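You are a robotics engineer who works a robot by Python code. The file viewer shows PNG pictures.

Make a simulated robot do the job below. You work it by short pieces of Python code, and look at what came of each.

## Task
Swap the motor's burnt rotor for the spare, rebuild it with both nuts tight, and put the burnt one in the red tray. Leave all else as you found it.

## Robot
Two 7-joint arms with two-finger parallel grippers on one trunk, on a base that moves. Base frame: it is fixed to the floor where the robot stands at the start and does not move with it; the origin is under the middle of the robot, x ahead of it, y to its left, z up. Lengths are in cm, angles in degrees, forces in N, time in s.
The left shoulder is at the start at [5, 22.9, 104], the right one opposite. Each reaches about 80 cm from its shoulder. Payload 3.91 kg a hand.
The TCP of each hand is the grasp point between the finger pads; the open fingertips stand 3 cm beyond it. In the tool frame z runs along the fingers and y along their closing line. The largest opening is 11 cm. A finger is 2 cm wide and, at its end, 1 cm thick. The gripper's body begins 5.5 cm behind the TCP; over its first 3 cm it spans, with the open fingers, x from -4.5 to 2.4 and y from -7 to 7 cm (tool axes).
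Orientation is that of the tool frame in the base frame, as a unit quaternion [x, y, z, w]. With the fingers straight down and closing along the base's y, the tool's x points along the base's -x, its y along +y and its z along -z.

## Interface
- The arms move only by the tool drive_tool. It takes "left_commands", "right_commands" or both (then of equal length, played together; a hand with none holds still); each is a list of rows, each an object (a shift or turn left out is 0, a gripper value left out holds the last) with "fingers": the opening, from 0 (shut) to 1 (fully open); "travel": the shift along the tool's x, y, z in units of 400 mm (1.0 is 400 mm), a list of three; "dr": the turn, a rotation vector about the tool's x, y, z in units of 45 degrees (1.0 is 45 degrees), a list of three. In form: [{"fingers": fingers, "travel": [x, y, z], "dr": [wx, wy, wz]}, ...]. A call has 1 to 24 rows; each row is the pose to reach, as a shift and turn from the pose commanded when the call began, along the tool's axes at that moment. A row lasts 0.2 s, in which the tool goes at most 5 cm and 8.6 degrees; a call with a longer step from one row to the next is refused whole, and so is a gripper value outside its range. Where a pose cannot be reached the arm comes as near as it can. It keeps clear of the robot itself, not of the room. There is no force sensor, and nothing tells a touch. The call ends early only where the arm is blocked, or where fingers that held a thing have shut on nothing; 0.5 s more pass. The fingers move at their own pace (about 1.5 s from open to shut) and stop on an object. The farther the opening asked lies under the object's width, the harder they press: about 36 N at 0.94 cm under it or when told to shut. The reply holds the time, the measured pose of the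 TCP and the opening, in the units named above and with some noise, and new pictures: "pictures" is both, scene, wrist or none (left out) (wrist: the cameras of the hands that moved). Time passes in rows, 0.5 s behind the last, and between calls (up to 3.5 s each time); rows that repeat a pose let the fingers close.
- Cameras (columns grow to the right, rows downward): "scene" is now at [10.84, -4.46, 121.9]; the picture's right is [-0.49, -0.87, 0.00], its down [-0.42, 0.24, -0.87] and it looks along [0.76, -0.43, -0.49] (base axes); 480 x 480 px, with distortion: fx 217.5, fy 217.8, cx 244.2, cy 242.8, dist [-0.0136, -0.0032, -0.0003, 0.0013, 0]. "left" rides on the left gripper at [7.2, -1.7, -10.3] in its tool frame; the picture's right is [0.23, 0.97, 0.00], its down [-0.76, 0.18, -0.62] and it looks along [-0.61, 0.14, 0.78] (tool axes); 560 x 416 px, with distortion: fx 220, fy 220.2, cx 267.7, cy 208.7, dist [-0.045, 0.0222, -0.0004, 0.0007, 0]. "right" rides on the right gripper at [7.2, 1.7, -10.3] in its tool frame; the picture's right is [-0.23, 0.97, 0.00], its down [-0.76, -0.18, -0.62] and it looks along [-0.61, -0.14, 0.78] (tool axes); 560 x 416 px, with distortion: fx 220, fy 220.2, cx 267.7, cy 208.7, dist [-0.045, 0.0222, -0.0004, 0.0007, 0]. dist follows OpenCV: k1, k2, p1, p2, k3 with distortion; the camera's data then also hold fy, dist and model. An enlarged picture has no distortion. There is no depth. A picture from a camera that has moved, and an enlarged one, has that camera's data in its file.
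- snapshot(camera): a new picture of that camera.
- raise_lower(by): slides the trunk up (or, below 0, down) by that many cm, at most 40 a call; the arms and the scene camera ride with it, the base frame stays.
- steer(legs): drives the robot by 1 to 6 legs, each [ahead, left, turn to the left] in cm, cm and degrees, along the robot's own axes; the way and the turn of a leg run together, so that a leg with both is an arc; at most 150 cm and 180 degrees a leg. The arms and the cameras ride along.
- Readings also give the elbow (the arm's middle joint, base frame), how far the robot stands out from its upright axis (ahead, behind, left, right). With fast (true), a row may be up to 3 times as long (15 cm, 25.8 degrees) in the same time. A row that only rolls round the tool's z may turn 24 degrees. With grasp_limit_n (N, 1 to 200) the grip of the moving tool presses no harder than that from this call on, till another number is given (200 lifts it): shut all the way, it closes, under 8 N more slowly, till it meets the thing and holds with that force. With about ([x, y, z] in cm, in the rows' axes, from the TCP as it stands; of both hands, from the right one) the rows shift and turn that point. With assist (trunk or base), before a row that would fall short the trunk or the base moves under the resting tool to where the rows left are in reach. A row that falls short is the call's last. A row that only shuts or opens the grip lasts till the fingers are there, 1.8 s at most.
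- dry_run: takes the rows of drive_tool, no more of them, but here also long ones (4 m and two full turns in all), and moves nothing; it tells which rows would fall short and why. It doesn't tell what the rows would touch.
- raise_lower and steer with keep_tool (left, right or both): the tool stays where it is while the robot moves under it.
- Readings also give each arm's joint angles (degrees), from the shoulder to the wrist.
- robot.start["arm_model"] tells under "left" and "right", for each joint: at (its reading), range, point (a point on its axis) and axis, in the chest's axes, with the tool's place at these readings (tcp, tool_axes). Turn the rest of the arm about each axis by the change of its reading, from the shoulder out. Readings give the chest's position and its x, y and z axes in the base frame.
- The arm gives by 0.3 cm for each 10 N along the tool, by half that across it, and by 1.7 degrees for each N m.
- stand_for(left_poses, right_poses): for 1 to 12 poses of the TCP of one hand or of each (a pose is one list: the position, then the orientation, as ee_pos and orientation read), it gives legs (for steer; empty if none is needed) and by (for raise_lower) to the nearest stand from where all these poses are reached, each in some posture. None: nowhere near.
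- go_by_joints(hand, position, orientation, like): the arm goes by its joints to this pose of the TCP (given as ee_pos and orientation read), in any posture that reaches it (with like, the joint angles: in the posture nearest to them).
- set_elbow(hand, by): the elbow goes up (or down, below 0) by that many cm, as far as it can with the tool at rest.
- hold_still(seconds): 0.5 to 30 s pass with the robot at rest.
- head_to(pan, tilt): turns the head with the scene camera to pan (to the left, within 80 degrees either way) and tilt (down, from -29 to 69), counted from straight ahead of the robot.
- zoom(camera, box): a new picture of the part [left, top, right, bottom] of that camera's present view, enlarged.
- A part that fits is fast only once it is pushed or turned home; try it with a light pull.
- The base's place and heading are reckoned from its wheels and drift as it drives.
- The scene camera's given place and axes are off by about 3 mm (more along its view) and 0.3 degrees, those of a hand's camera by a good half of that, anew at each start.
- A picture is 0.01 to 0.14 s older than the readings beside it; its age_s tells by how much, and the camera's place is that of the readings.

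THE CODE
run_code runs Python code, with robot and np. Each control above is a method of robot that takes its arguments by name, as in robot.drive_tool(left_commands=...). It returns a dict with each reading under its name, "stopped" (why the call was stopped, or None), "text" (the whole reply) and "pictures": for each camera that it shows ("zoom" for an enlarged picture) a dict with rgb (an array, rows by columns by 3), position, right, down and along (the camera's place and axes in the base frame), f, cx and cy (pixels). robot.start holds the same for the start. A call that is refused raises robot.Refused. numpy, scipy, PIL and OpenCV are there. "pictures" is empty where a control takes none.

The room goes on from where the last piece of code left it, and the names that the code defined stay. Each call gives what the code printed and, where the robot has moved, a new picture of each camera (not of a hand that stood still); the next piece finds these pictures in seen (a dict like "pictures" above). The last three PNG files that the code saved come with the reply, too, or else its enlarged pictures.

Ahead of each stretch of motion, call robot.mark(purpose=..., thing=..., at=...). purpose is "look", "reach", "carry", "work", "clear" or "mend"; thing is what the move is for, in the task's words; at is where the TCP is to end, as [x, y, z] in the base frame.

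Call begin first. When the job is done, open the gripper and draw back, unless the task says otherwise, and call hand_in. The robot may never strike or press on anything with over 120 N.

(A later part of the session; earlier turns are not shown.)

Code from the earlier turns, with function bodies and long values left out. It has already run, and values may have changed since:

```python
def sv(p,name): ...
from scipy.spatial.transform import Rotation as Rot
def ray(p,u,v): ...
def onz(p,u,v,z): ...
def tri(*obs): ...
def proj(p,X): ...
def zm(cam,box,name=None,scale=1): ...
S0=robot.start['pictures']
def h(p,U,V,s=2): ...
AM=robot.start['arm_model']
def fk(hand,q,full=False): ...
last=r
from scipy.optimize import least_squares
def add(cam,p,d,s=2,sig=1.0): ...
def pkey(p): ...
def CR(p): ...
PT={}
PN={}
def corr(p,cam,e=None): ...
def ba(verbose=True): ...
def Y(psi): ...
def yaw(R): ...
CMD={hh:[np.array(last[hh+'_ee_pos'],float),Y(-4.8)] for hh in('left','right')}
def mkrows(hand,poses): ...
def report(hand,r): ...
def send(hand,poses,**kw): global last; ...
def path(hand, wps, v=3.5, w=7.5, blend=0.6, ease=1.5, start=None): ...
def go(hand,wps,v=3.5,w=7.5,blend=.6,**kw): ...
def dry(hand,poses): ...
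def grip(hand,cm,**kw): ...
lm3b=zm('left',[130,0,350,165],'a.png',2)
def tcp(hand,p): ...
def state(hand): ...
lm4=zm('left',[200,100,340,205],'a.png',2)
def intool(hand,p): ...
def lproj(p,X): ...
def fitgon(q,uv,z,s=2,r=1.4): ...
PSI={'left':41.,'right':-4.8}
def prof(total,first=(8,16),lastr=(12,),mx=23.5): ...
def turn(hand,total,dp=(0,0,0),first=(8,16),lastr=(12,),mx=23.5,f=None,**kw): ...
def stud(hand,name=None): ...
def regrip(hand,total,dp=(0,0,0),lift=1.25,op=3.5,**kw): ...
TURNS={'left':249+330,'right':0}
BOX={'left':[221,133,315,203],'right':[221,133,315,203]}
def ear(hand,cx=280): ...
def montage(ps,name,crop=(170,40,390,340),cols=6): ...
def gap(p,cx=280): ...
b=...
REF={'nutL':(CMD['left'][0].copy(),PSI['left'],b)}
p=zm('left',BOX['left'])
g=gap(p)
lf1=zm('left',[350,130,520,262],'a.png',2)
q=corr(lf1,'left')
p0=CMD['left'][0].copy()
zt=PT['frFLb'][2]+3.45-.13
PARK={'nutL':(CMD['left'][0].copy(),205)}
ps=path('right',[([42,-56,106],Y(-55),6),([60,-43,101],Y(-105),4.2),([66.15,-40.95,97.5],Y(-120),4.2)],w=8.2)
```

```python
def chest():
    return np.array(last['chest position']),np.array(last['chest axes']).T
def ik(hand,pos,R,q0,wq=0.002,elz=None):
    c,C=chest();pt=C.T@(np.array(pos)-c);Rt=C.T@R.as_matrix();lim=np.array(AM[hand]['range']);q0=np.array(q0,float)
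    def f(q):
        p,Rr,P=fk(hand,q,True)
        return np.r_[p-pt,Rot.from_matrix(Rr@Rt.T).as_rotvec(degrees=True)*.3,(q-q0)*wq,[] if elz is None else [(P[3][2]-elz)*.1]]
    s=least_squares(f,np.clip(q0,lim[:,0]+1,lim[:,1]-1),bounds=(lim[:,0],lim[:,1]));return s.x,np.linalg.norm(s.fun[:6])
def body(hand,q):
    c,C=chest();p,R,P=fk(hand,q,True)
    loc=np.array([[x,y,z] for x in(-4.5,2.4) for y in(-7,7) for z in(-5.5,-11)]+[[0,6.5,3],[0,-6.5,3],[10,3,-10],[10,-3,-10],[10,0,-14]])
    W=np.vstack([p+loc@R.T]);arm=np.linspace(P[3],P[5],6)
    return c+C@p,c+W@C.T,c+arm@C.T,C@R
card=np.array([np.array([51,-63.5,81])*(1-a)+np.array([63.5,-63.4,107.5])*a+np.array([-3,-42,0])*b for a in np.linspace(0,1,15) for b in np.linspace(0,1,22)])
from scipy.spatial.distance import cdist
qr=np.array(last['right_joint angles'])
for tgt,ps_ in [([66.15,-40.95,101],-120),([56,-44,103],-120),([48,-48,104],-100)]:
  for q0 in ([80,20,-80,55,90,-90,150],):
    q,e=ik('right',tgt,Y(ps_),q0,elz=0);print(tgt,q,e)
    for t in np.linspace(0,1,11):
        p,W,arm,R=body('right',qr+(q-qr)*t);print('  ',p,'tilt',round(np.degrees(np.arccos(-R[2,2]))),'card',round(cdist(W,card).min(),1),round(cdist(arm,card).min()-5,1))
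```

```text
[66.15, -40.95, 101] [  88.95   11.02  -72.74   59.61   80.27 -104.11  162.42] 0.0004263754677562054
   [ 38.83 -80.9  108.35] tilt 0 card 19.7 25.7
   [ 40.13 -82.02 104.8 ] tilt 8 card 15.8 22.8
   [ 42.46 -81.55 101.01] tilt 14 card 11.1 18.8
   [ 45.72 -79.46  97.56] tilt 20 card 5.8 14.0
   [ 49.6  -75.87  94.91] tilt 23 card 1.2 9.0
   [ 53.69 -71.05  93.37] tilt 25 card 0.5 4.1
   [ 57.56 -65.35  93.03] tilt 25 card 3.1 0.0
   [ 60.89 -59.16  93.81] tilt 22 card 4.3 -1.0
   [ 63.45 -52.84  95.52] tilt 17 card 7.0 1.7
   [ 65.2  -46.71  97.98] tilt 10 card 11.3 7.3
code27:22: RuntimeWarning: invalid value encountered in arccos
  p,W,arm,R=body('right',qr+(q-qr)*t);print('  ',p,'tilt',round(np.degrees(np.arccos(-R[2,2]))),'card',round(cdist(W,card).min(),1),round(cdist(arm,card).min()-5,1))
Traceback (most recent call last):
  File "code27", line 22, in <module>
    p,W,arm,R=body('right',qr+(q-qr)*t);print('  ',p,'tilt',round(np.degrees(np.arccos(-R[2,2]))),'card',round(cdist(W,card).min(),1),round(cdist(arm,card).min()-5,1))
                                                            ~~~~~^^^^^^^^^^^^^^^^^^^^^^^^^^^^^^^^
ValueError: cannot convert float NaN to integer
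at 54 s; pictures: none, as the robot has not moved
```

```python
def jcheck(hand,qa,qb,show=False):
    out=[]
    for t in np.linspace(0,1,21):
        p,W,arm,R=body(hand,qa+(qb-qa)*t);out.append([*p,np.degrees(np.arccos(np.clip(-R[2,2],-1,1))),cdist(W,card).min(),cdist(arm,card).min()-5,W[:,2].min()])
    o=np.array(out)
    if show: print(o[::2])
    print('   minz',o[:,2].min().round(1),'low',o[:,6].min().round(1),'tilt',o[:,3].max().round(),'card',o[:,4].min().round(1),o[:,5].min().round(1))
for tgt,ps_ in [([48,-48,106],-100),([42,-52,106],-70),([42,-58,106],-60),([40,-65,107],-50),([42,-52,110],-70)]:
  for ez in(-8,-4,0):
    q,e=ik('right',tgt,Y(ps_),[60,50,-50,100,90,-100,130],elz=ez);print(tgt,ez,q,round(e,2));jcheck('right',qr,q)
for w0 in ([36,-72,92],[42,-72,90]):
    dry('right',path('right',[(w0,Y(-20),6),([44,-54,96],Y(-55),6),([60,-43,99],Y(-105),4.2),([66.15,-40.95,97.5],Y(-120),4.2)],w=8.2))
```

```text
[48, -48, 106] -8 [  85.28   38.82  -61.08  112.39   96.8  -115.    169.34] 0.13
   minz 100.4 low 96.8 tilt 18.0 card 6.6 14.1
[48, -48, 106] -4 [  85.59   38.79  -61.4   112.28   96.95 -115.    169.36] 0.06
   minz 100.4 low 96.8 tilt 18.0 card 6.6 14.1
[48, -48, 106] 0 [  87.94   39.6   -64.27  112.2    98.15 -113.14  169.1 ] 0.0
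   minz 100.4 low 96.8 tilt 19.0 card 6.6 14.1
[42, -52, 106] -8 [  83.36   50.61  -56.44  125.72  103.91 -115.    142.19] 0.12
   minz 102.0 low 98.2 tilt 16.0 card 11.4 18.7
[42, -52, 106] -4 [  83.74   50.58  -56.83  125.64  104.03 -115.    142.23] 0.05
   minz 102.0 low 98.2 tilt 16.0 card 11.4 18.7
[42, -52, 106] 0 [  87.16   51.74  -60.83  125.58  104.99 -112.71  141.61] 0.0
   minz 102.1 low 98.2 tilt 16.0 card 11.4 18.8
[42, -58, 106] -8 [  81.16   61.82  -54.04  124.71  103.31 -115.    119.76] 0.12
   minz 102.9 low 99.2 tilt 12.0 card 12.8 20.4
[42, -58, 106] -4 [  81.68   61.8   -54.59  124.63  103.43 -115.    119.8 ] 0.05
   minz 102.9 low 99.2 tilt 12.0 card 12.7 20.3
[42, -58, 106] 0 [  86.06   62.97  -59.79  124.57  104.39 -112.8   119.22] 0.0
   minz 102.9 low 99.1 tilt 13.0 card 12.7 20.4
[40, -65, 107] -8 [  79.81   75.69  -51.07  123.44  104.79 -115.     95.42] 0.14
   minz 104.8 low 101.1 tilt 9.0 card 15.5 23.4
[40, -65, 107] -4 [  80.79   75.68  -52.12  123.35  104.91 -115.     95.45] 0.07
   minz 104.8 low 101.1 tilt 9.0 card 15.5 23.4
[40, -65, 107] 0 [  82.05   75.72  -53.49  123.27  105.06 -114.91   95.45] 0.0
   minz 104.8 low 101.1 tilt 9.0 card 15.5 23.4
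[42, -52, 110] -8 [  93.72   50.5   -60.56  121.99  110.61 -115.    142.01] 0.19
   minz 103.9 low 99.6 tilt 18.0 card 12.3 19.9
[42, -52, 110] -4 [  94.1    50.46  -60.95  121.9   110.72 -115.    142.01] 0.12
   minz 103.9 low 99.6 tilt 18.0 card 12.3 19.9
[42, -52, 110] 0 [  94.47   50.42  -61.35  121.81  110.83 -115.    142.01] 0.05
   minz 103.9 low 99.6 tilt 19.0 card 12.3 19.9
21 rows; every row is in reach
22 rows; right hand would fall short: row 18, 19, 20, 21, 22 (row 18: joint 1, 2 at its end (1 is at the shoulder); short by 3.3 cm and 8.0 degrees; another posture of the arm reaches the last pose; with assist the robot looks for a place from which the rows are in reach)
at 54 s; pictures: scene
```

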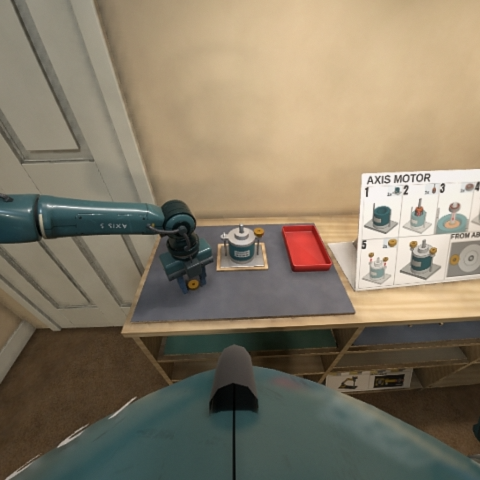

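```python
robot.mark(purpose='clear',thing='left nut',at=[58,-18,99])
go('left',[([57,-22,89],Y(205),None,2.5),([58,-18,99],Y(200),None)]);PSI['left']=200
q,e=ik('right',[42,-56,104],Y(-65),[60,50,-50,100,90,-100,130],elz=0);print(q);jcheck('right',qr,q)
robot.mark(purpose='reach',thing='right nut',at=[66.25,-40.9,93.1])
r=robot.go_by_joints(hand='right',position=[42,-56,104],orientation=Y(-65).as_quat().tolist(),like=q.tolist());last=r
CMD['right']=[np.array([42,-56,104.]),Y(-65)];report('right',r);state('right')
assert not r['stopped']
ps=path('right',[([60,-43.5,101],Y(-105),4.4),([66.25,-40.9,97.5],Y(-121),4.2)],w=8.2)
t=robot.dry_run(right_commands=mkrows('right',ps))['text'];print(t)
if 'every row' in t:
    send('right',ps);PSI['right']=-121;state('right')
    rm3=zm('right',[170,60,370,210],'a.png',2)
    q=corr(rm3,'right')
    for n in PT: print(n,proj(q,PT[n])[0]*2+.5,end='; ')
```

```text
left t 56.2 pos [ 58.01 -18.08  98.91] err [ 0.01 -0.08 -0.09] rerr [-0.09 -0.13  0.28] open 4.22 q [107.0, 37.1, -103.5, 98.4, -77.1, 85.0, 84.2] chest z 112.97  
[  86.75   61.34  -64.56  126.97  102.77 -108.85  127.6 ]
   minz 101.6 low 97.9 tilt 13.0 card 11.7 19.2
right t 59.0 pos [ 41.91 -56.09 103.97] err [-0.09 -0.09 -0.03] rerr [-0.16 -0.04  0.32] open 11.0 q [85.4, 61.0, -63.2, 127.0, 102.2, -109.6, 127.5] chest z 113.07  
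right cam-tcp [ 42.28 -56.05 104.11] vs cmd [ 0.28 -0.05  0.11] rot err [-0.16 -0.01  0.37]
every row is in reach
right t 61.7 pos [ 66.15 -41.1   97.51] err [-0.1  -0.2   0.01] rerr [ 0.16 -0.04 -0.08] open 4.41 q [91.3, 13.2, -85.1, 61.5, 88.8, -95.1, 164.6] chest z 112.91  
right cam-tcp [ 66.17 -41.01  97.4 ] vs cmd [-0.08 -0.11 -0.1 ] rot err [ 0.22  0.14 -0.01]
frBL [ 312.16 -633.72]; boss [311.81 232.12]; collar [-1323.57 -3201.57]; frBR [844.77 243.86]; frFL [-123.72  -25.15]; frFLb [-111.7   -29.85]; frFR [434.67 564.42]; frFRb [435.31 554.35]; labBL [147.32 177.48]; labBR [324.48 367.57]; labTL [110.1  202.81]; labTR [307.45 405.93]; matBL [ -1733.46 -11081.48]; nutL [ -11.86 -138.1 ]; nutR [545.53 511.39]; ring2 [ -247.81 -3265.82]; shaft [271.86 291.48]; spare [-3703.18 -7222.93]; studL [ 199.42 -146.57]; studR [551.96 320.85];
at 62 s; pictures: scene, right, left, a.png
```

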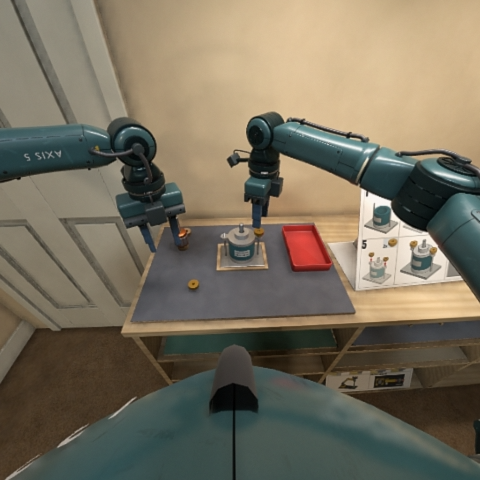

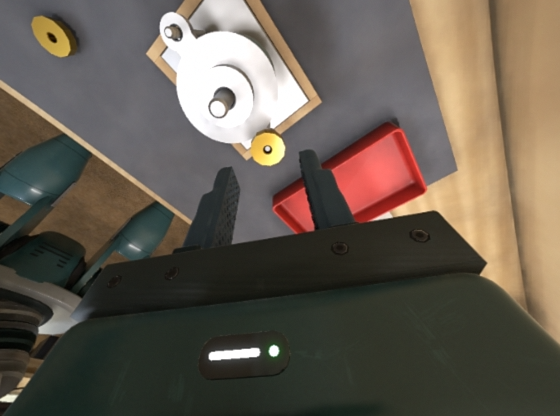

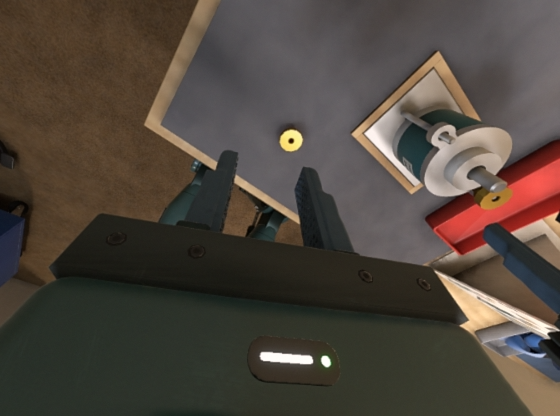

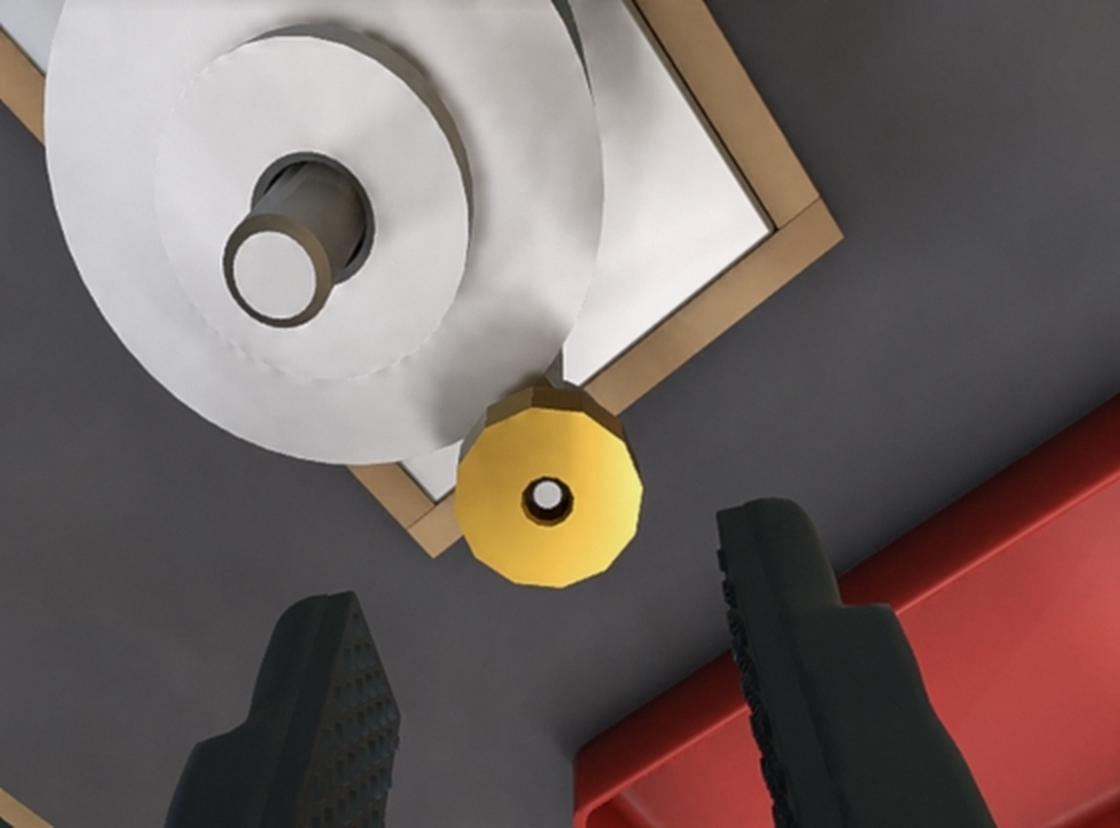

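```python
add('right',rm3,dict(nutR=(548,501),frFR=(435,559),frBR=(845,237),shaft=(275,276),boss=(313,221)))
ba(['nutR','shaft'])
q=intool('right',rm3)
for u in [(354,592),(717,511),(399,725)]: print(onz(*h(q,*u),3.0))
uv=[(531,406),(581,409),(623,440),(644,487),(636,536),(604,573),(558,589),(511,581),(474,549),(454,505),(459,459),(487,422)]
fitgon(q,uv,97.45-91.28);fitgon(corr(rm3,'right'),uv,91.28)
print(tcp('right',corr(rm3,'right',PN[pkey(rm3)]))[0],CMD['right'][0])
```

```text
nutR [ 66.27 -40.91  91.24] [0.04 0.03 0.13]
shaft [ 66.7  -36.14  93.78] [0.04 0.03 0.13]
rms 0.4134694261698035 worst [('labBL', 'left', array([0.2 , 3.04])), ('frBR', 'scene', array([-1.45,  0.02])), ('labBL', 'left', array([-0.29,  1.4 ]))]
scene [ 0.14  0.36 -0.29 -0.21 -0.2  -0.02] [0.12 0.16 0.12 0.13 0.12 0.09]
left [-0.06 -0.05  0.02 -0.09  0.   -0.14] [0.04 0.08 0.1  0.07 0.07 0.09]
right [ 0.03  0.09 -0.1   0.09  0.06 -0.  ] [0.07 0.09 0.12 0.11 0.1  0.1 ]
[ 0.87 -2.26  3.  ]
[0.9  2.32 3.  ]
[-1.17 -2.31  3.  ]
at z 6.170000000000002 [0.15 0.09 1.42] phase 6.3  if r= 1.4 [0.24 0.11 5.95]
at z 91.28 [ 66.3  -40.9    1.42] phase 22.8  if r= 1.4 [ 66.36 -40.85  91.46]
[ 66.15 -41.02  97.41] [ 66.25 -40.9   97.5 ]
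at 62 s; pictures: none, as the robot has not moved
```

```python
nr=np.array([66.38,-40.8,93.15])
ps=path('right',[(nr+[0,0,2.2],Y(-112),3.9,2.5),(nr,Y(-112),3.9,1.0)]);ps.append((nr,Y(-112),0.))
send('right',ps);PSI['right']=-112;state('right')
rm4=zm('right',BOX['right'],'a.png',2);print(gap(rm4))
_=zm('left',[440,130,560,250],'b.png')
```

```text
right t 63.8 pos [ 66.42 -40.77  93.14] err [ 0.04  0.03 -0.01] rerr [0.19 0.13 0.08] open 2.63 q [87.7, 12.6, -87.3, 60.8, 87.2, -90.8, 155.3] chest z 112.94  
right cam-tcp [ 66.47 -40.78  93.24] vs cmd [0.09 0.02 0.09] rot err [0.13 0.15 0.07]
(281.2, 387.6, 0.085)
at 64 s; pictures: scene, right, a.png, b.png
```

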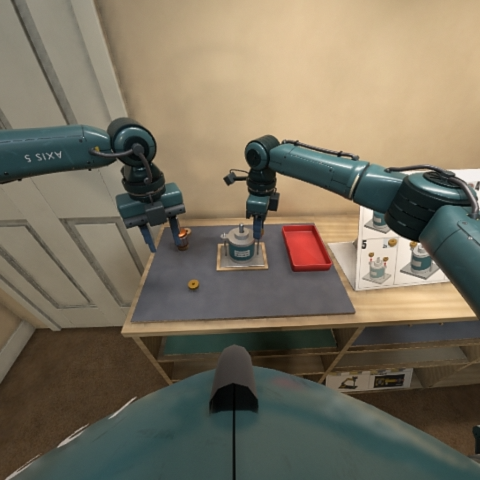

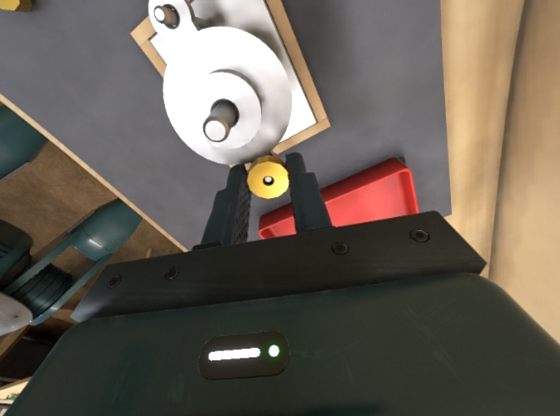

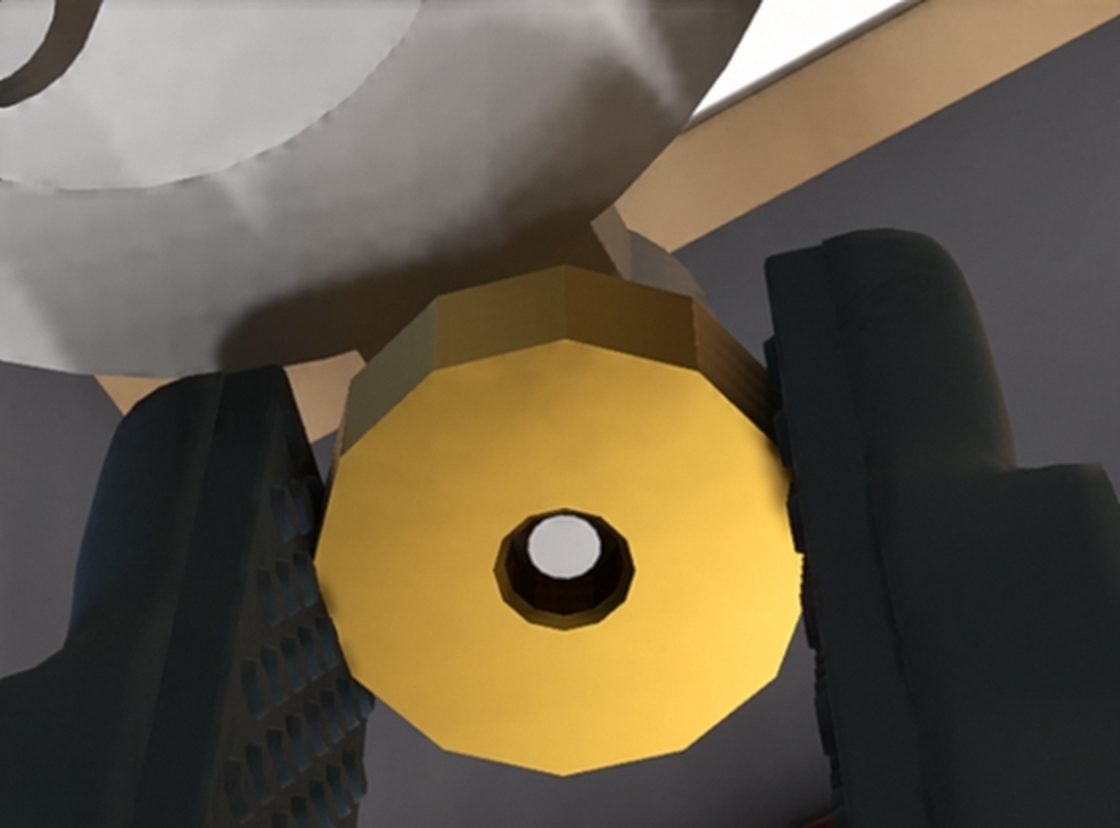

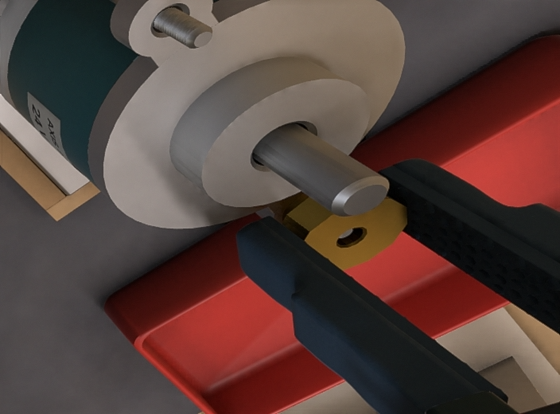

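```python
robot.mark(purpose='work',thing='right nut',at=[66.3,-40.9,93.7])
turn('right',322,dp=(-.03,-.03,.1),first=(4,7,12,18));TURNS['right']=322
rm5=zm('right',[150,50,370,215],'b.png',2)
pics=[zm('right',BOX['right'])];back=0
for k in range(3):
    regrip('right',-330,dp=(0,0,back),op=3.45)
    rise=.27 if k==2 else .092
    turn('right',330,dp=(0,0,rise));TURNS['right']+=330;b=zm('right',BOX['right']);back=.092-rise
    pics+=[b]
print(TURNS,[gap(p) for p in pics])
montage(pics,'a.png',crop=(170,30,390,410))
```

```text
right t 67.6 pos [ 66.39 -40.83  93.29] err [0.04 0.   0.04] rerr [-0.05 -0.25  0.02] open 2.62 q [88.9, 12.7, -89.2, 61.0, 88.6, -89.9, -166.5] chest z 112.87  
right t 72.4 pos [ 66.21 -40.9   93.21] err [-0.14 -0.07 -0.04] rerr [-0.16  0.04  0.  ] open 2.62 q [88.1, 12.7, -88.3, 61.1, 87.7, -90.3, 163.4] chest z 113.02  
right t 76.1 pos [ 66.28 -40.77  93.29] err [-0.07  0.06 -0.05] rerr [-0.22 -0.06  0.02] open 2.64 q [88.7, 12.7, -89.4, 61.0, 88.7, -89.7, -166.5] chest z 113.08  
right t 81.0 pos [ 66.25 -40.76  93.34] err [-0.1   0.07 -0.  ] rerr [-0.02  0.26  0.26] open 2.63 q [89.2, 12.6, -89.8, 60.7, 89.5, -89.9, 163.1] chest z 112.96  
right t 84.6 pos [ 66.3  -40.88  93.42] err [-0.05 -0.05 -0.01] rerr [0.08 0.14 0.13] open 2.64 q [89.2, 12.8, -89.6, 60.9, 89.3, -89.8, -166.7] chest z 112.95  
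right t 89.4 pos [ 66.28 -40.87  93.42] err [-0.07 -0.04 -0.01] rerr [-0.02  0.26 -0.25] open 2.63 q [90.8, 12.7, -92.2, 60.7, 91.9, -88.7, 163.4] chest z 112.82  
right t 93.0 pos [ 66.22 -40.94  93.55] err [-0.13 -0.11 -0.15] rerr [0.11 0.03 0.02] open 2.64 q [89.6, 12.9, -90.5, 61.2, 90.0, -89.2, -166.6] chest z 113.08  
{'left': 1569, 'right': 1312} [(282.2, 386.7, 0.175), (287.2, 388.5, 0.17), (289.2, 384.6, 0.187), (292.2, 383.4, 0.188)]
at 93 s; pictures: scene, right, b.png, a.png
```

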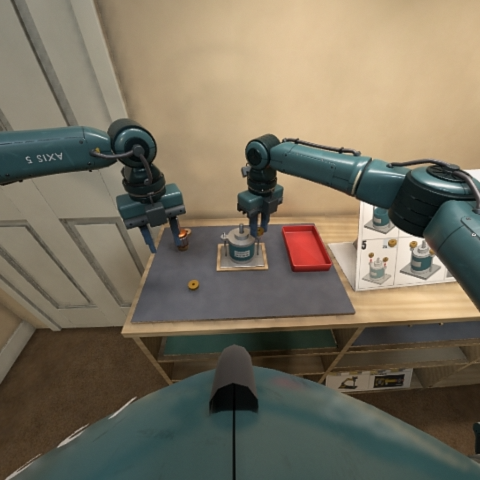

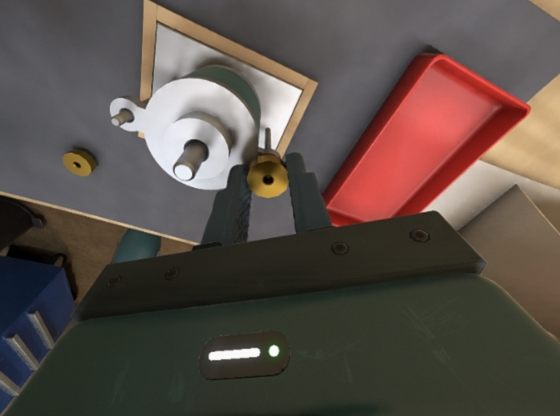

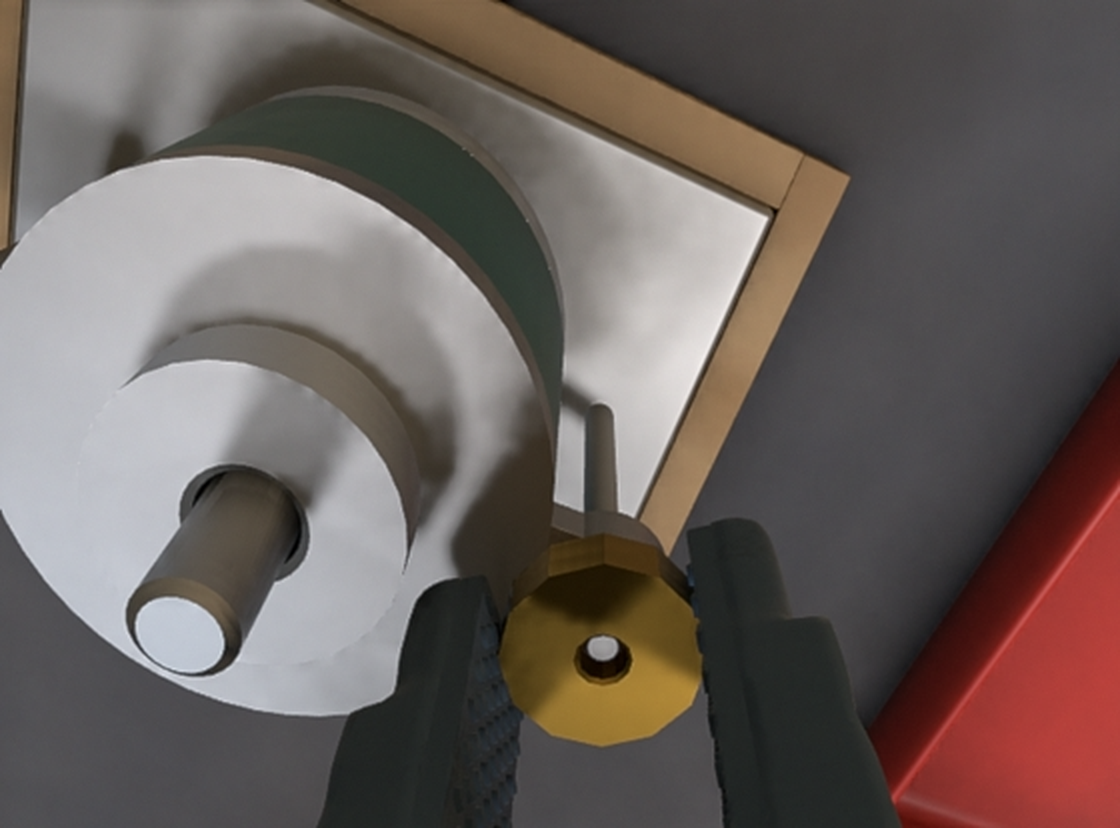

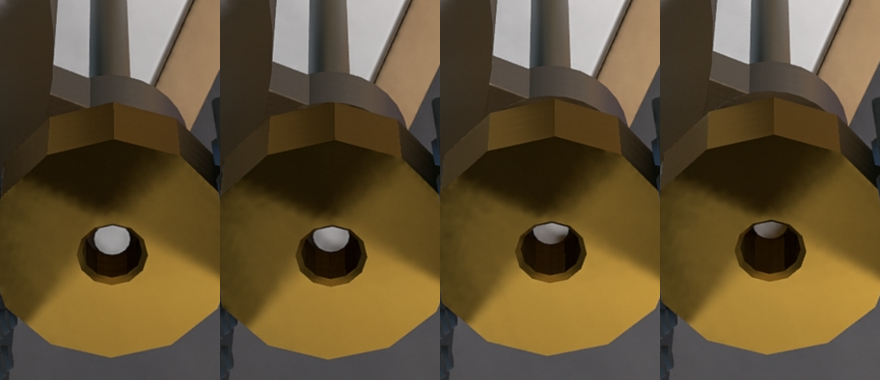

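```python
add('right',rm5,dict(frBR=(851,177),shaft=(179,636),boss=(244,525)))
g0=gap(pics[-1])[0]
regrip('right',-300,dp=(0,0,back),op=3.45)
turn('right',300,dp=(0,0,.3));TURNS['right']+=300;b=zm('right',BOX['right'],'a.png');g=gap(b);print(g0,g)
if g[0]-g0>6.5:
    REF['nutR']=(CMD['right'][0].copy(),PSI['right'],b)
    robot.mark(purpose='carry',thing='right nut',at=[54,-43.5,84.7])
    p0=CMD['right'][0].copy()
    go('right',[(p0+[0,0,.8],Y(210),None,.4),(p0+[0,0,2.6],Y(210),None,1.2),([59,-42.5,95.5],Y(198),None),([54,-43.5,90],Y(185),None),([54,-43.5,85.6],Y(185),None,2),([54,-43.5,84.62],Y(185),None,.45)]);PSI['right']=185
    state('right');rn1=zm('right',BOX['right'],'b.png')
    grip('right',4.2);PARK['nutR']=(CMD['right'][0].copy(),185);rn2=zm('right',BOX['right'],'c.png')
ba(['nutR','shaft','boss'])
```

```text
right t 97.7 pos [ 66.35 -40.86  93.44] err [ 0.   -0.03 -0.09] rerr [-0.08  0.08 -0.  ] open 2.6 q [90.4, 12.6, -92.2, 60.7, 91.4, -88.7, 133.2] chest z 113.03  
right t 101.3 pos [ 66.35 -40.77  93.76] err [ 0.    0.06 -0.07] rerr [ 0.03 -0.11  0.13] open 2.6 q [89.7, 12.7, -90.2, 61.0, 89.8, -89.6, -166.7] chest z 113.12  
292.2 (303.2, 386.0, 0.197)
right t 104.4 pos [ 54.   -43.61  84.66] err [ 0.   -0.11  0.04] rerr [-0.    0.11  0.04] open 2.6 q [82.4, 31.0, -97.1, 98.1, 82.0, -80.2, -121.7] chest z 112.92  
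right cam-tcp [ 54.21 -43.66  84.59] vs cmd [ 0.21 -0.16 -0.03] rot err [0.   0.12 0.09]
right t 105.0 pos [ 54.   -43.61  84.64] err [ 0.   -0.11  0.02] rerr [-0.    0.11  0.04] open 4.22 q [82.4, 31.0, -97.1, 98.1, 82.0, -80.2, -121.7] chest z 112.92  
boss [ 66.7  -36.13  91.02] [0.04 0.03 0.13]
nutR [ 66.28 -40.91  91.22] [0.04 0.03 0.13]
shaft [ 66.71 -36.14  93.76] [0.04 0.03 0.13]
rms 0.4110752163277089 worst [('labBL', 'left', array([0.19, 3.03])), ('frBR', 'scene', array([-1.48, -0.01])), ('labBL', 'left', array([-0.28,  1.39]))]
scene [ 0.15  0.37 -0.28 -0.2  -0.21 -0.03] [0.12 0.16 0.11 0.13 0.12 0.09]
left [-0.06 -0.06  0.04 -0.1   0.01 -0.15] [0.04 0.08 0.1  0.07 0.07 0.09]
right [ 0.04  0.12 -0.1   0.1   0.04 -0.02] [0.06 0.09 0.11 0.11 0.09 0.09]
at 105 s; pictures: scene, right, a.png, b.png, c.png
```

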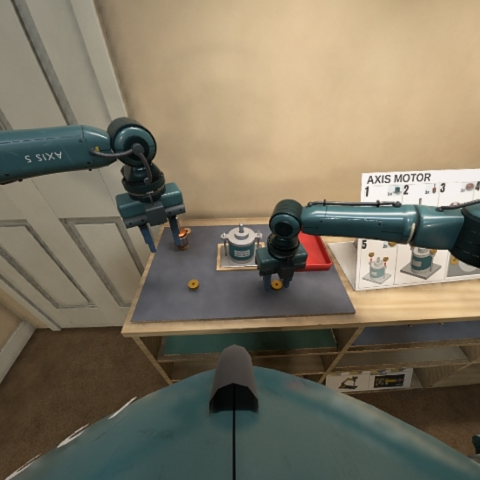

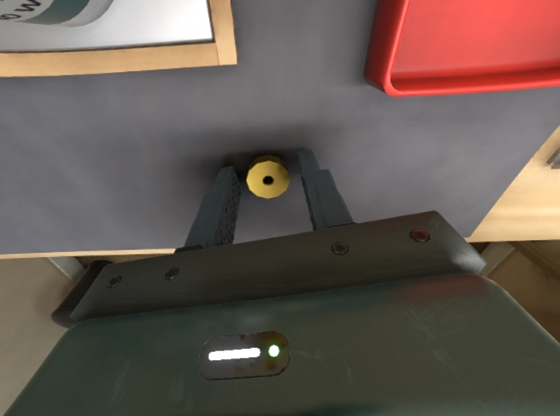

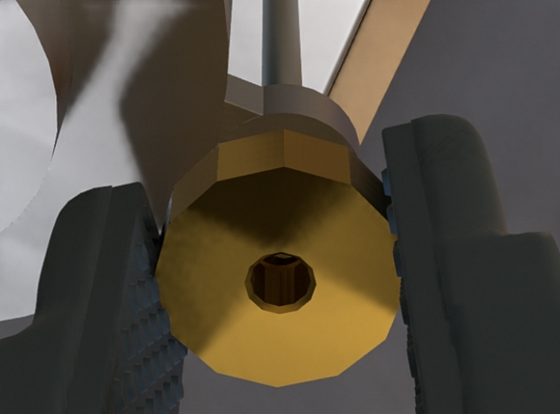

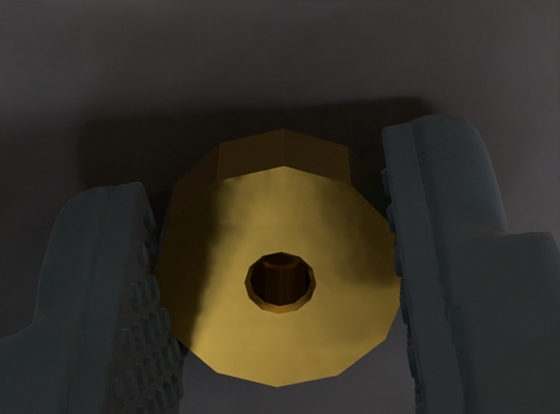

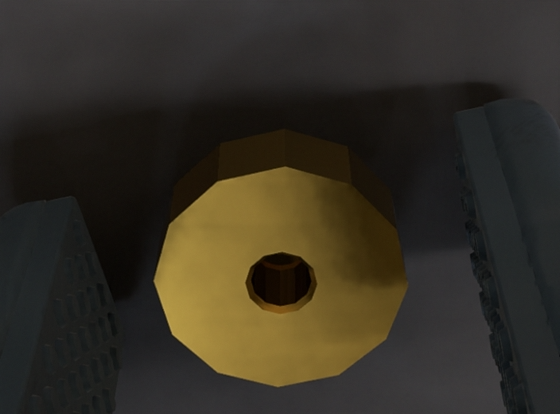

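```python
MC=np.array([66.74,-36.09,0.]);Z=np.array([0,0,1.])
robot.mark(purpose='reach',thing='end cap',at=[66.7,-36.1,92.9])
go('right',[([54.2,-43.4,89],Y(184),4.6,2.5),([60,-38.5,97],Y(178),5.6),(MC+97*Z,Y(174.8),5.6),(MC+94.3*Z,Y(174.8),5.4,2),(MC+92.9*Z,Y(174.8),5.4,.9)]);PSI['right']=174.8
state('right')
rc0=zm('right',[168,90,368,240],'a.png',2)
lc0=zm('left',[400,90,540,220],'b.png',2)
```

```text
right t 107.8 pos [ 66.89 -36.06  93.02] err [0.15 0.03 0.12] rerr [-0.11  0.12  0.16] open 5.32 q [88.8, 4.2, -90.4, 53.1, 89.2, -88.9, -130.8] chest z 113.15  
right cam-tcp [ 67.03 -36.06  92.88] vs cmd [ 0.29  0.03 -0.02] rot err [-0.09  0.04  0.17]
at 108 s; pictures: scene, right, a.png, b.png
```

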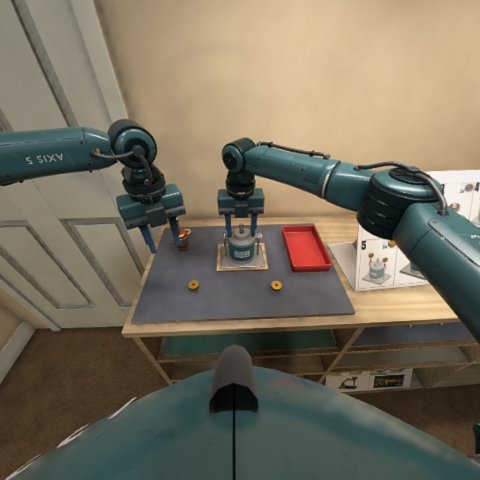

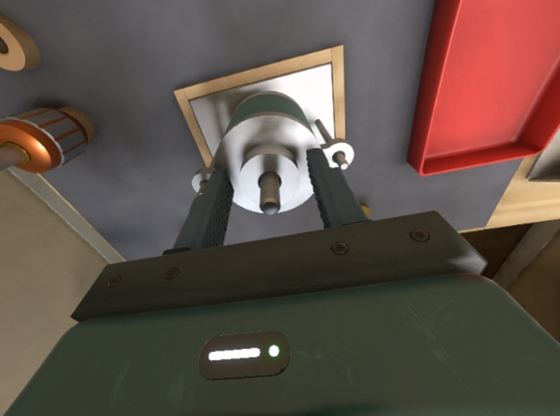

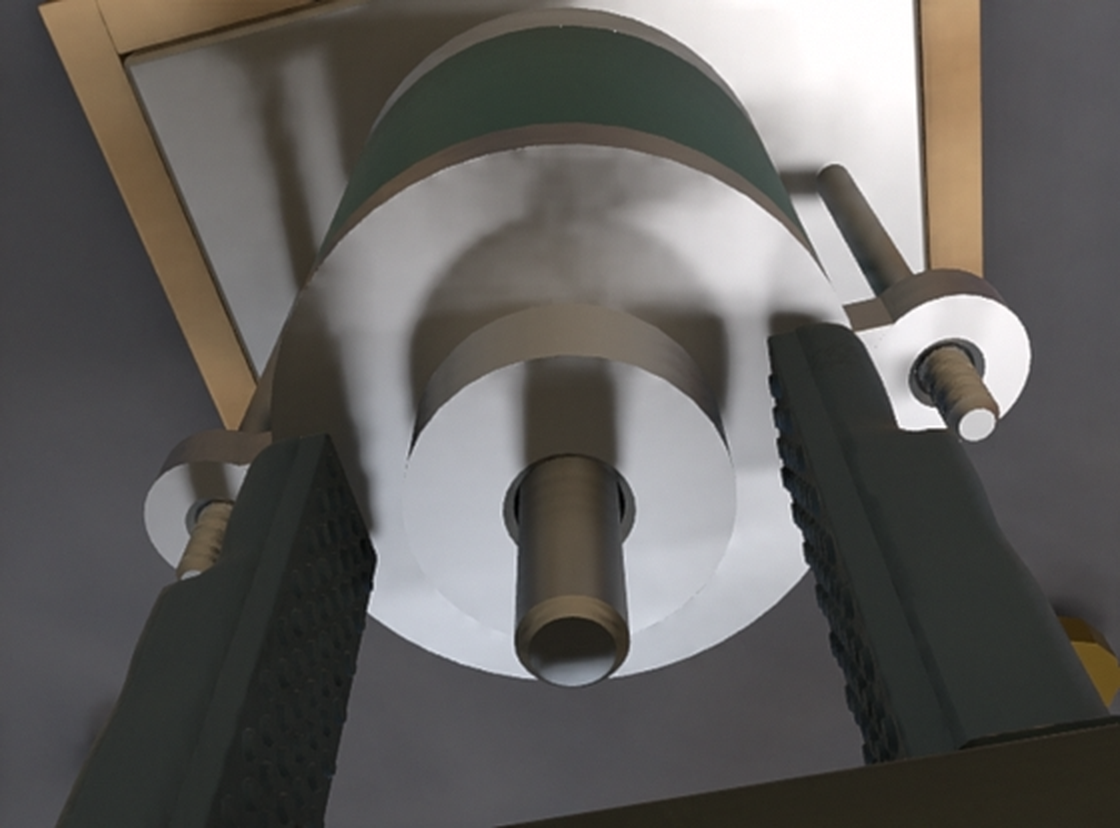

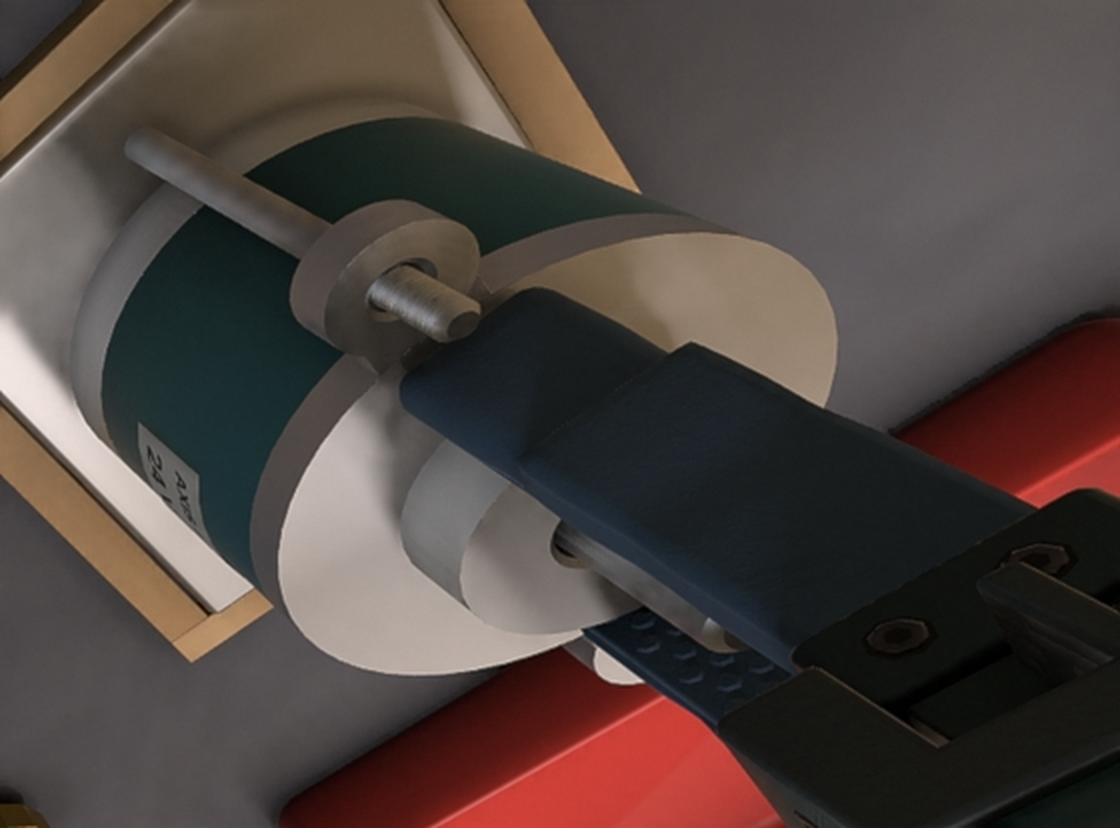

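```python
def fitcirc(q,uv,z,s=2,r=None):
    V=np.array([onz(*h(q,*u,s=s),z)[:2] for u in uv])
    o=least_squares(lambda x:np.linalg.norm(V-x[:2],axis=1)-x[2],[*V.mean(0),1.]);sol=o.x
    if r: 
        c=np.array(q['position']);print('   if r=',r,c+(np.r_[sol[:2],z]-c)*r/sol[2])
    print('circle z',z,sol,'res',np.abs(o.fun).max().round(3));return sol
q=intool('right',rc0)
print([onz(*h(q,*u),3.0) for u in [(329,434),(769,337),(377,556)]])
print('boss',onz(*h(q,569,512),1.9),'shaft',onz(*h(q,572,651),-.85),'studR',onz(*h(q,977,425),2.15),'earR',onz(*h(q,947,373),3.3))
print('nut in rm4',onz(*h(intool('right',rm4),565,570),1.9))
q=intool('left',lm4);print([onz(*h(q,*u),3.0) for u in [(322,419),(808,525),(741,715)]])
```

```text
[array([ 0.84, -2.72,  3.  ]), array([0.86, 2.81, 3.  ]), array([-1.04, -2.72,  3.  ])]
boss [-0.3  0.1  1.9] shaft [-0.27  0.12 -0.85] studR [-0.38  4.98  2.15] earR [-0.25  4.93  3.3 ]
nut in rm4 [-0.19  0.05  1.9 ]
[array([ 0.94, -2.16,  3.  ]), array([0.94, 2.05, 3.  ]), array([-1.06,  2.08,  3.  ])]
at 108 s; pictures: none, as the robot has not moved
```

```python
PADC={'right':np.array([-.11,.04,0]),'left':np.array([-.06,-.05,0])}
p0=CMD['right'][0]+Y(174.8).apply([-.15,.05,0])
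send('right',[(p0,Y(174.8),4.8/11),(p0,Y(174.8),0.)])
rc1=zm('right',[168,90,368,240]);REF['cap']=(p0.copy(),174.8,rc1);state('right')
robot.mark(purpose='carry',thing='end cap',at=[54,-33,85.3])
send('right',[(p0+z*Z,Y(174.8),None) for z in(.15,.4,.7,1.0)]);state('right')
rc2=zm('right',[168,90,368,240],'a.png')
lc2=zm('left',[340,40,540,220],'b.png')
_=zm('scene',[202,200,282,280],'c.png')
```

```text
right t 108.4 pos [ 66.74 -36.1   92.97] err [0.15 0.03 0.07] rerr [-0.11  0.01  0.16] open 3.93 q [88.7, 4.7, -90.3, 54.1, 89.1, -88.9, -130.3] chest z 113.15  
right cam-tcp [ 66.77 -36.33  92.83] vs cmd [ 0.18 -0.21 -0.07] rot err [ 0.07 -0.06  0.15]
right t 109.6 pos [ 66.69 -36.12  93.88] err [ 0.1   0.01 -0.02] rerr [-0.11  0.01  0.16] open 3.93 q [89.6, 4.9, -89.8, 54.5, 89.4, -90.0, -130.1] chest z 113.15  
right cam-tcp [ 66.9  -36.08  93.79] vs cmd [ 0.31  0.05 -0.11] rot err [-0.16 -0.02  0.18]
at 110 s; pictures: scene, right, a.png, b.png, c.png
```

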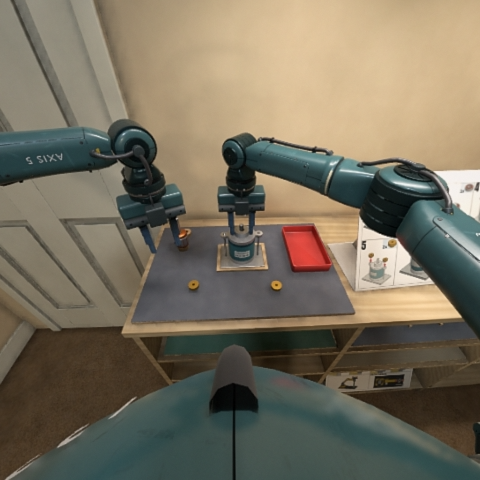

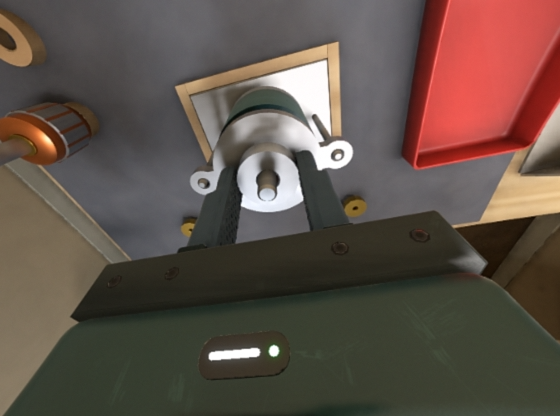

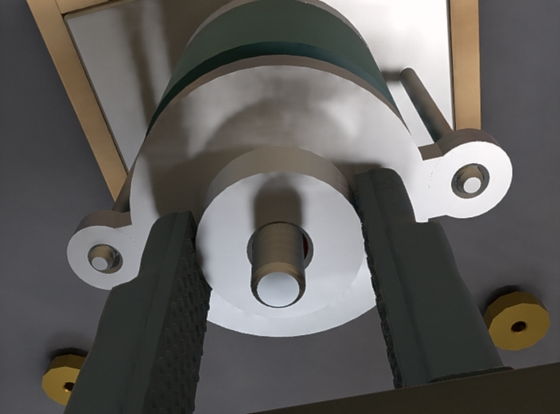

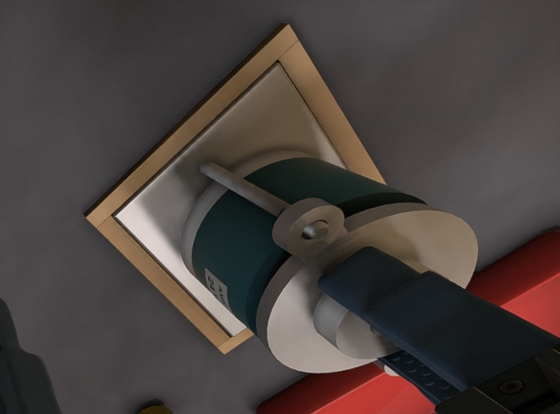

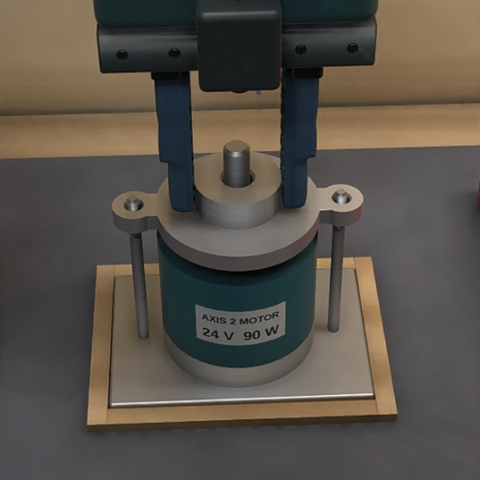

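```python
go('right',[(p0+6.6*Z,None,None,1.3)]);state('right')
rc3=zm('right',[168,60,368,210],'a.png');REF['cap_up']=(CMD['right'][0].copy(),174.8,rc3)
lc3=zm('left',[400,90,560,250],'b.png')
sc3=zm('scene',[202,190,282,270],'c.png',2)
```

```text
right t 111.3 pos [ 66.49 -36.17  99.58] err [-0.1  -0.04  0.08] rerr [-0.11  0.01  0.16] open 3.93 q [95.9, 4.5, -89.3, 53.5, 93.9, -94.4, -130.6] chest z 112.93  
right cam-tcp [ 66.78 -36.19  99.6 ] vs cmd [ 0.2  -0.06  0.1 ] rot err [-0.1  -0.03  0.14]
at 111 s; pictures: scene, right, a.png, b.png, c.png
```

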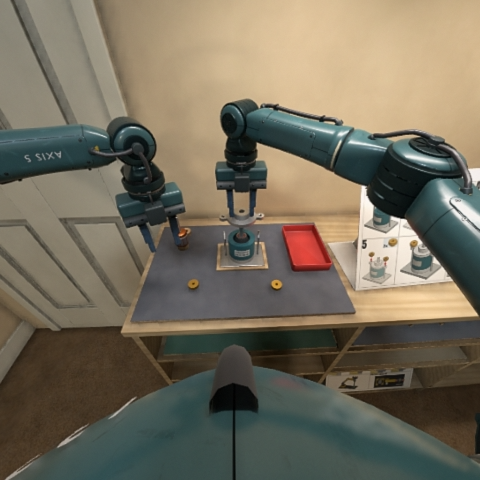

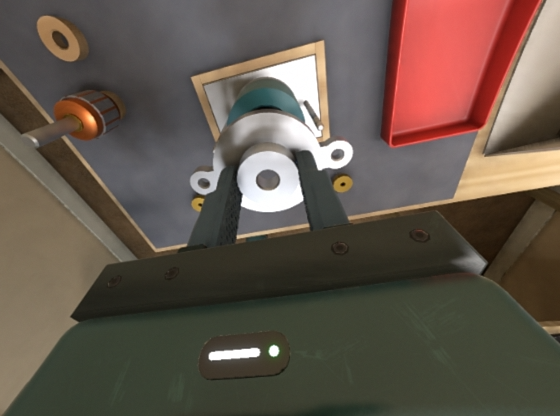

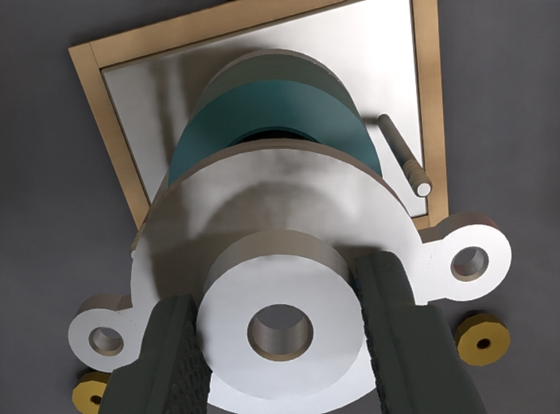

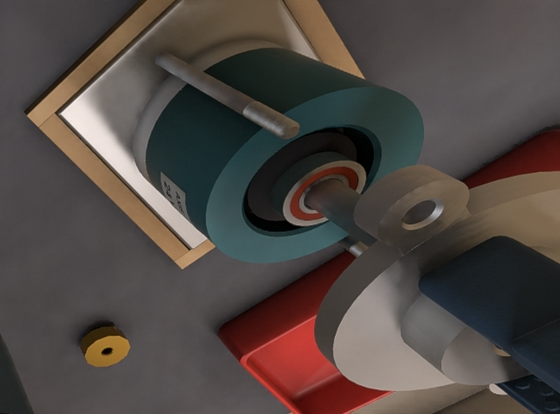

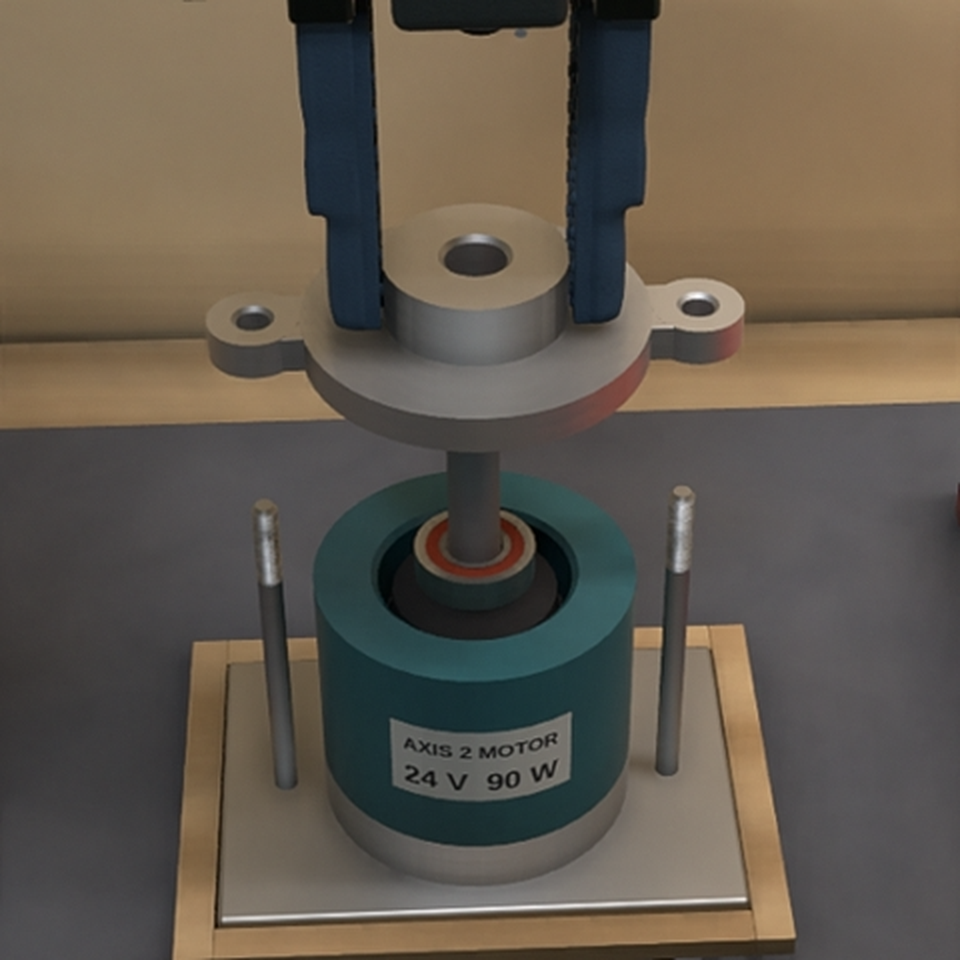

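```python
rs3=zm('right',[10,10,200,160],'c.png',2)
go('right',[([59,-36,99.3],None,None),([53.7,-35.3,94],None,None),([53.5,-33.8,87],None,None,2.5),([53.5,-33.8,85.3],None,None,.6)]);state('right')
rc4=zm('right',[168,90,368,240],'a.png')
c=proj(seen['scene'],[53.5,-33.8,83])[0];_=zm('scene',[c[0]-40,c[1]-40,c[0]+40,c[1]+40],'b.png')
```

```text
right t 113.8 pos [ 53.44 -33.73  85.22] err [-0.06  0.07 -0.08] rerr [-0.11  0.01  0.16] open 3.93 q [82.5, 15.4, -96.2, 91.5, 82.4, -82.1, -102.7] chest z 112.95  
right cam-tcp [ 53.7  -33.84  85.36] vs cmd [ 0.2  -0.04  0.06] rot err [-0.1  -0.04  0.21]
at 114 s; pictures: scene, right, c.png, a.png, b.png
```

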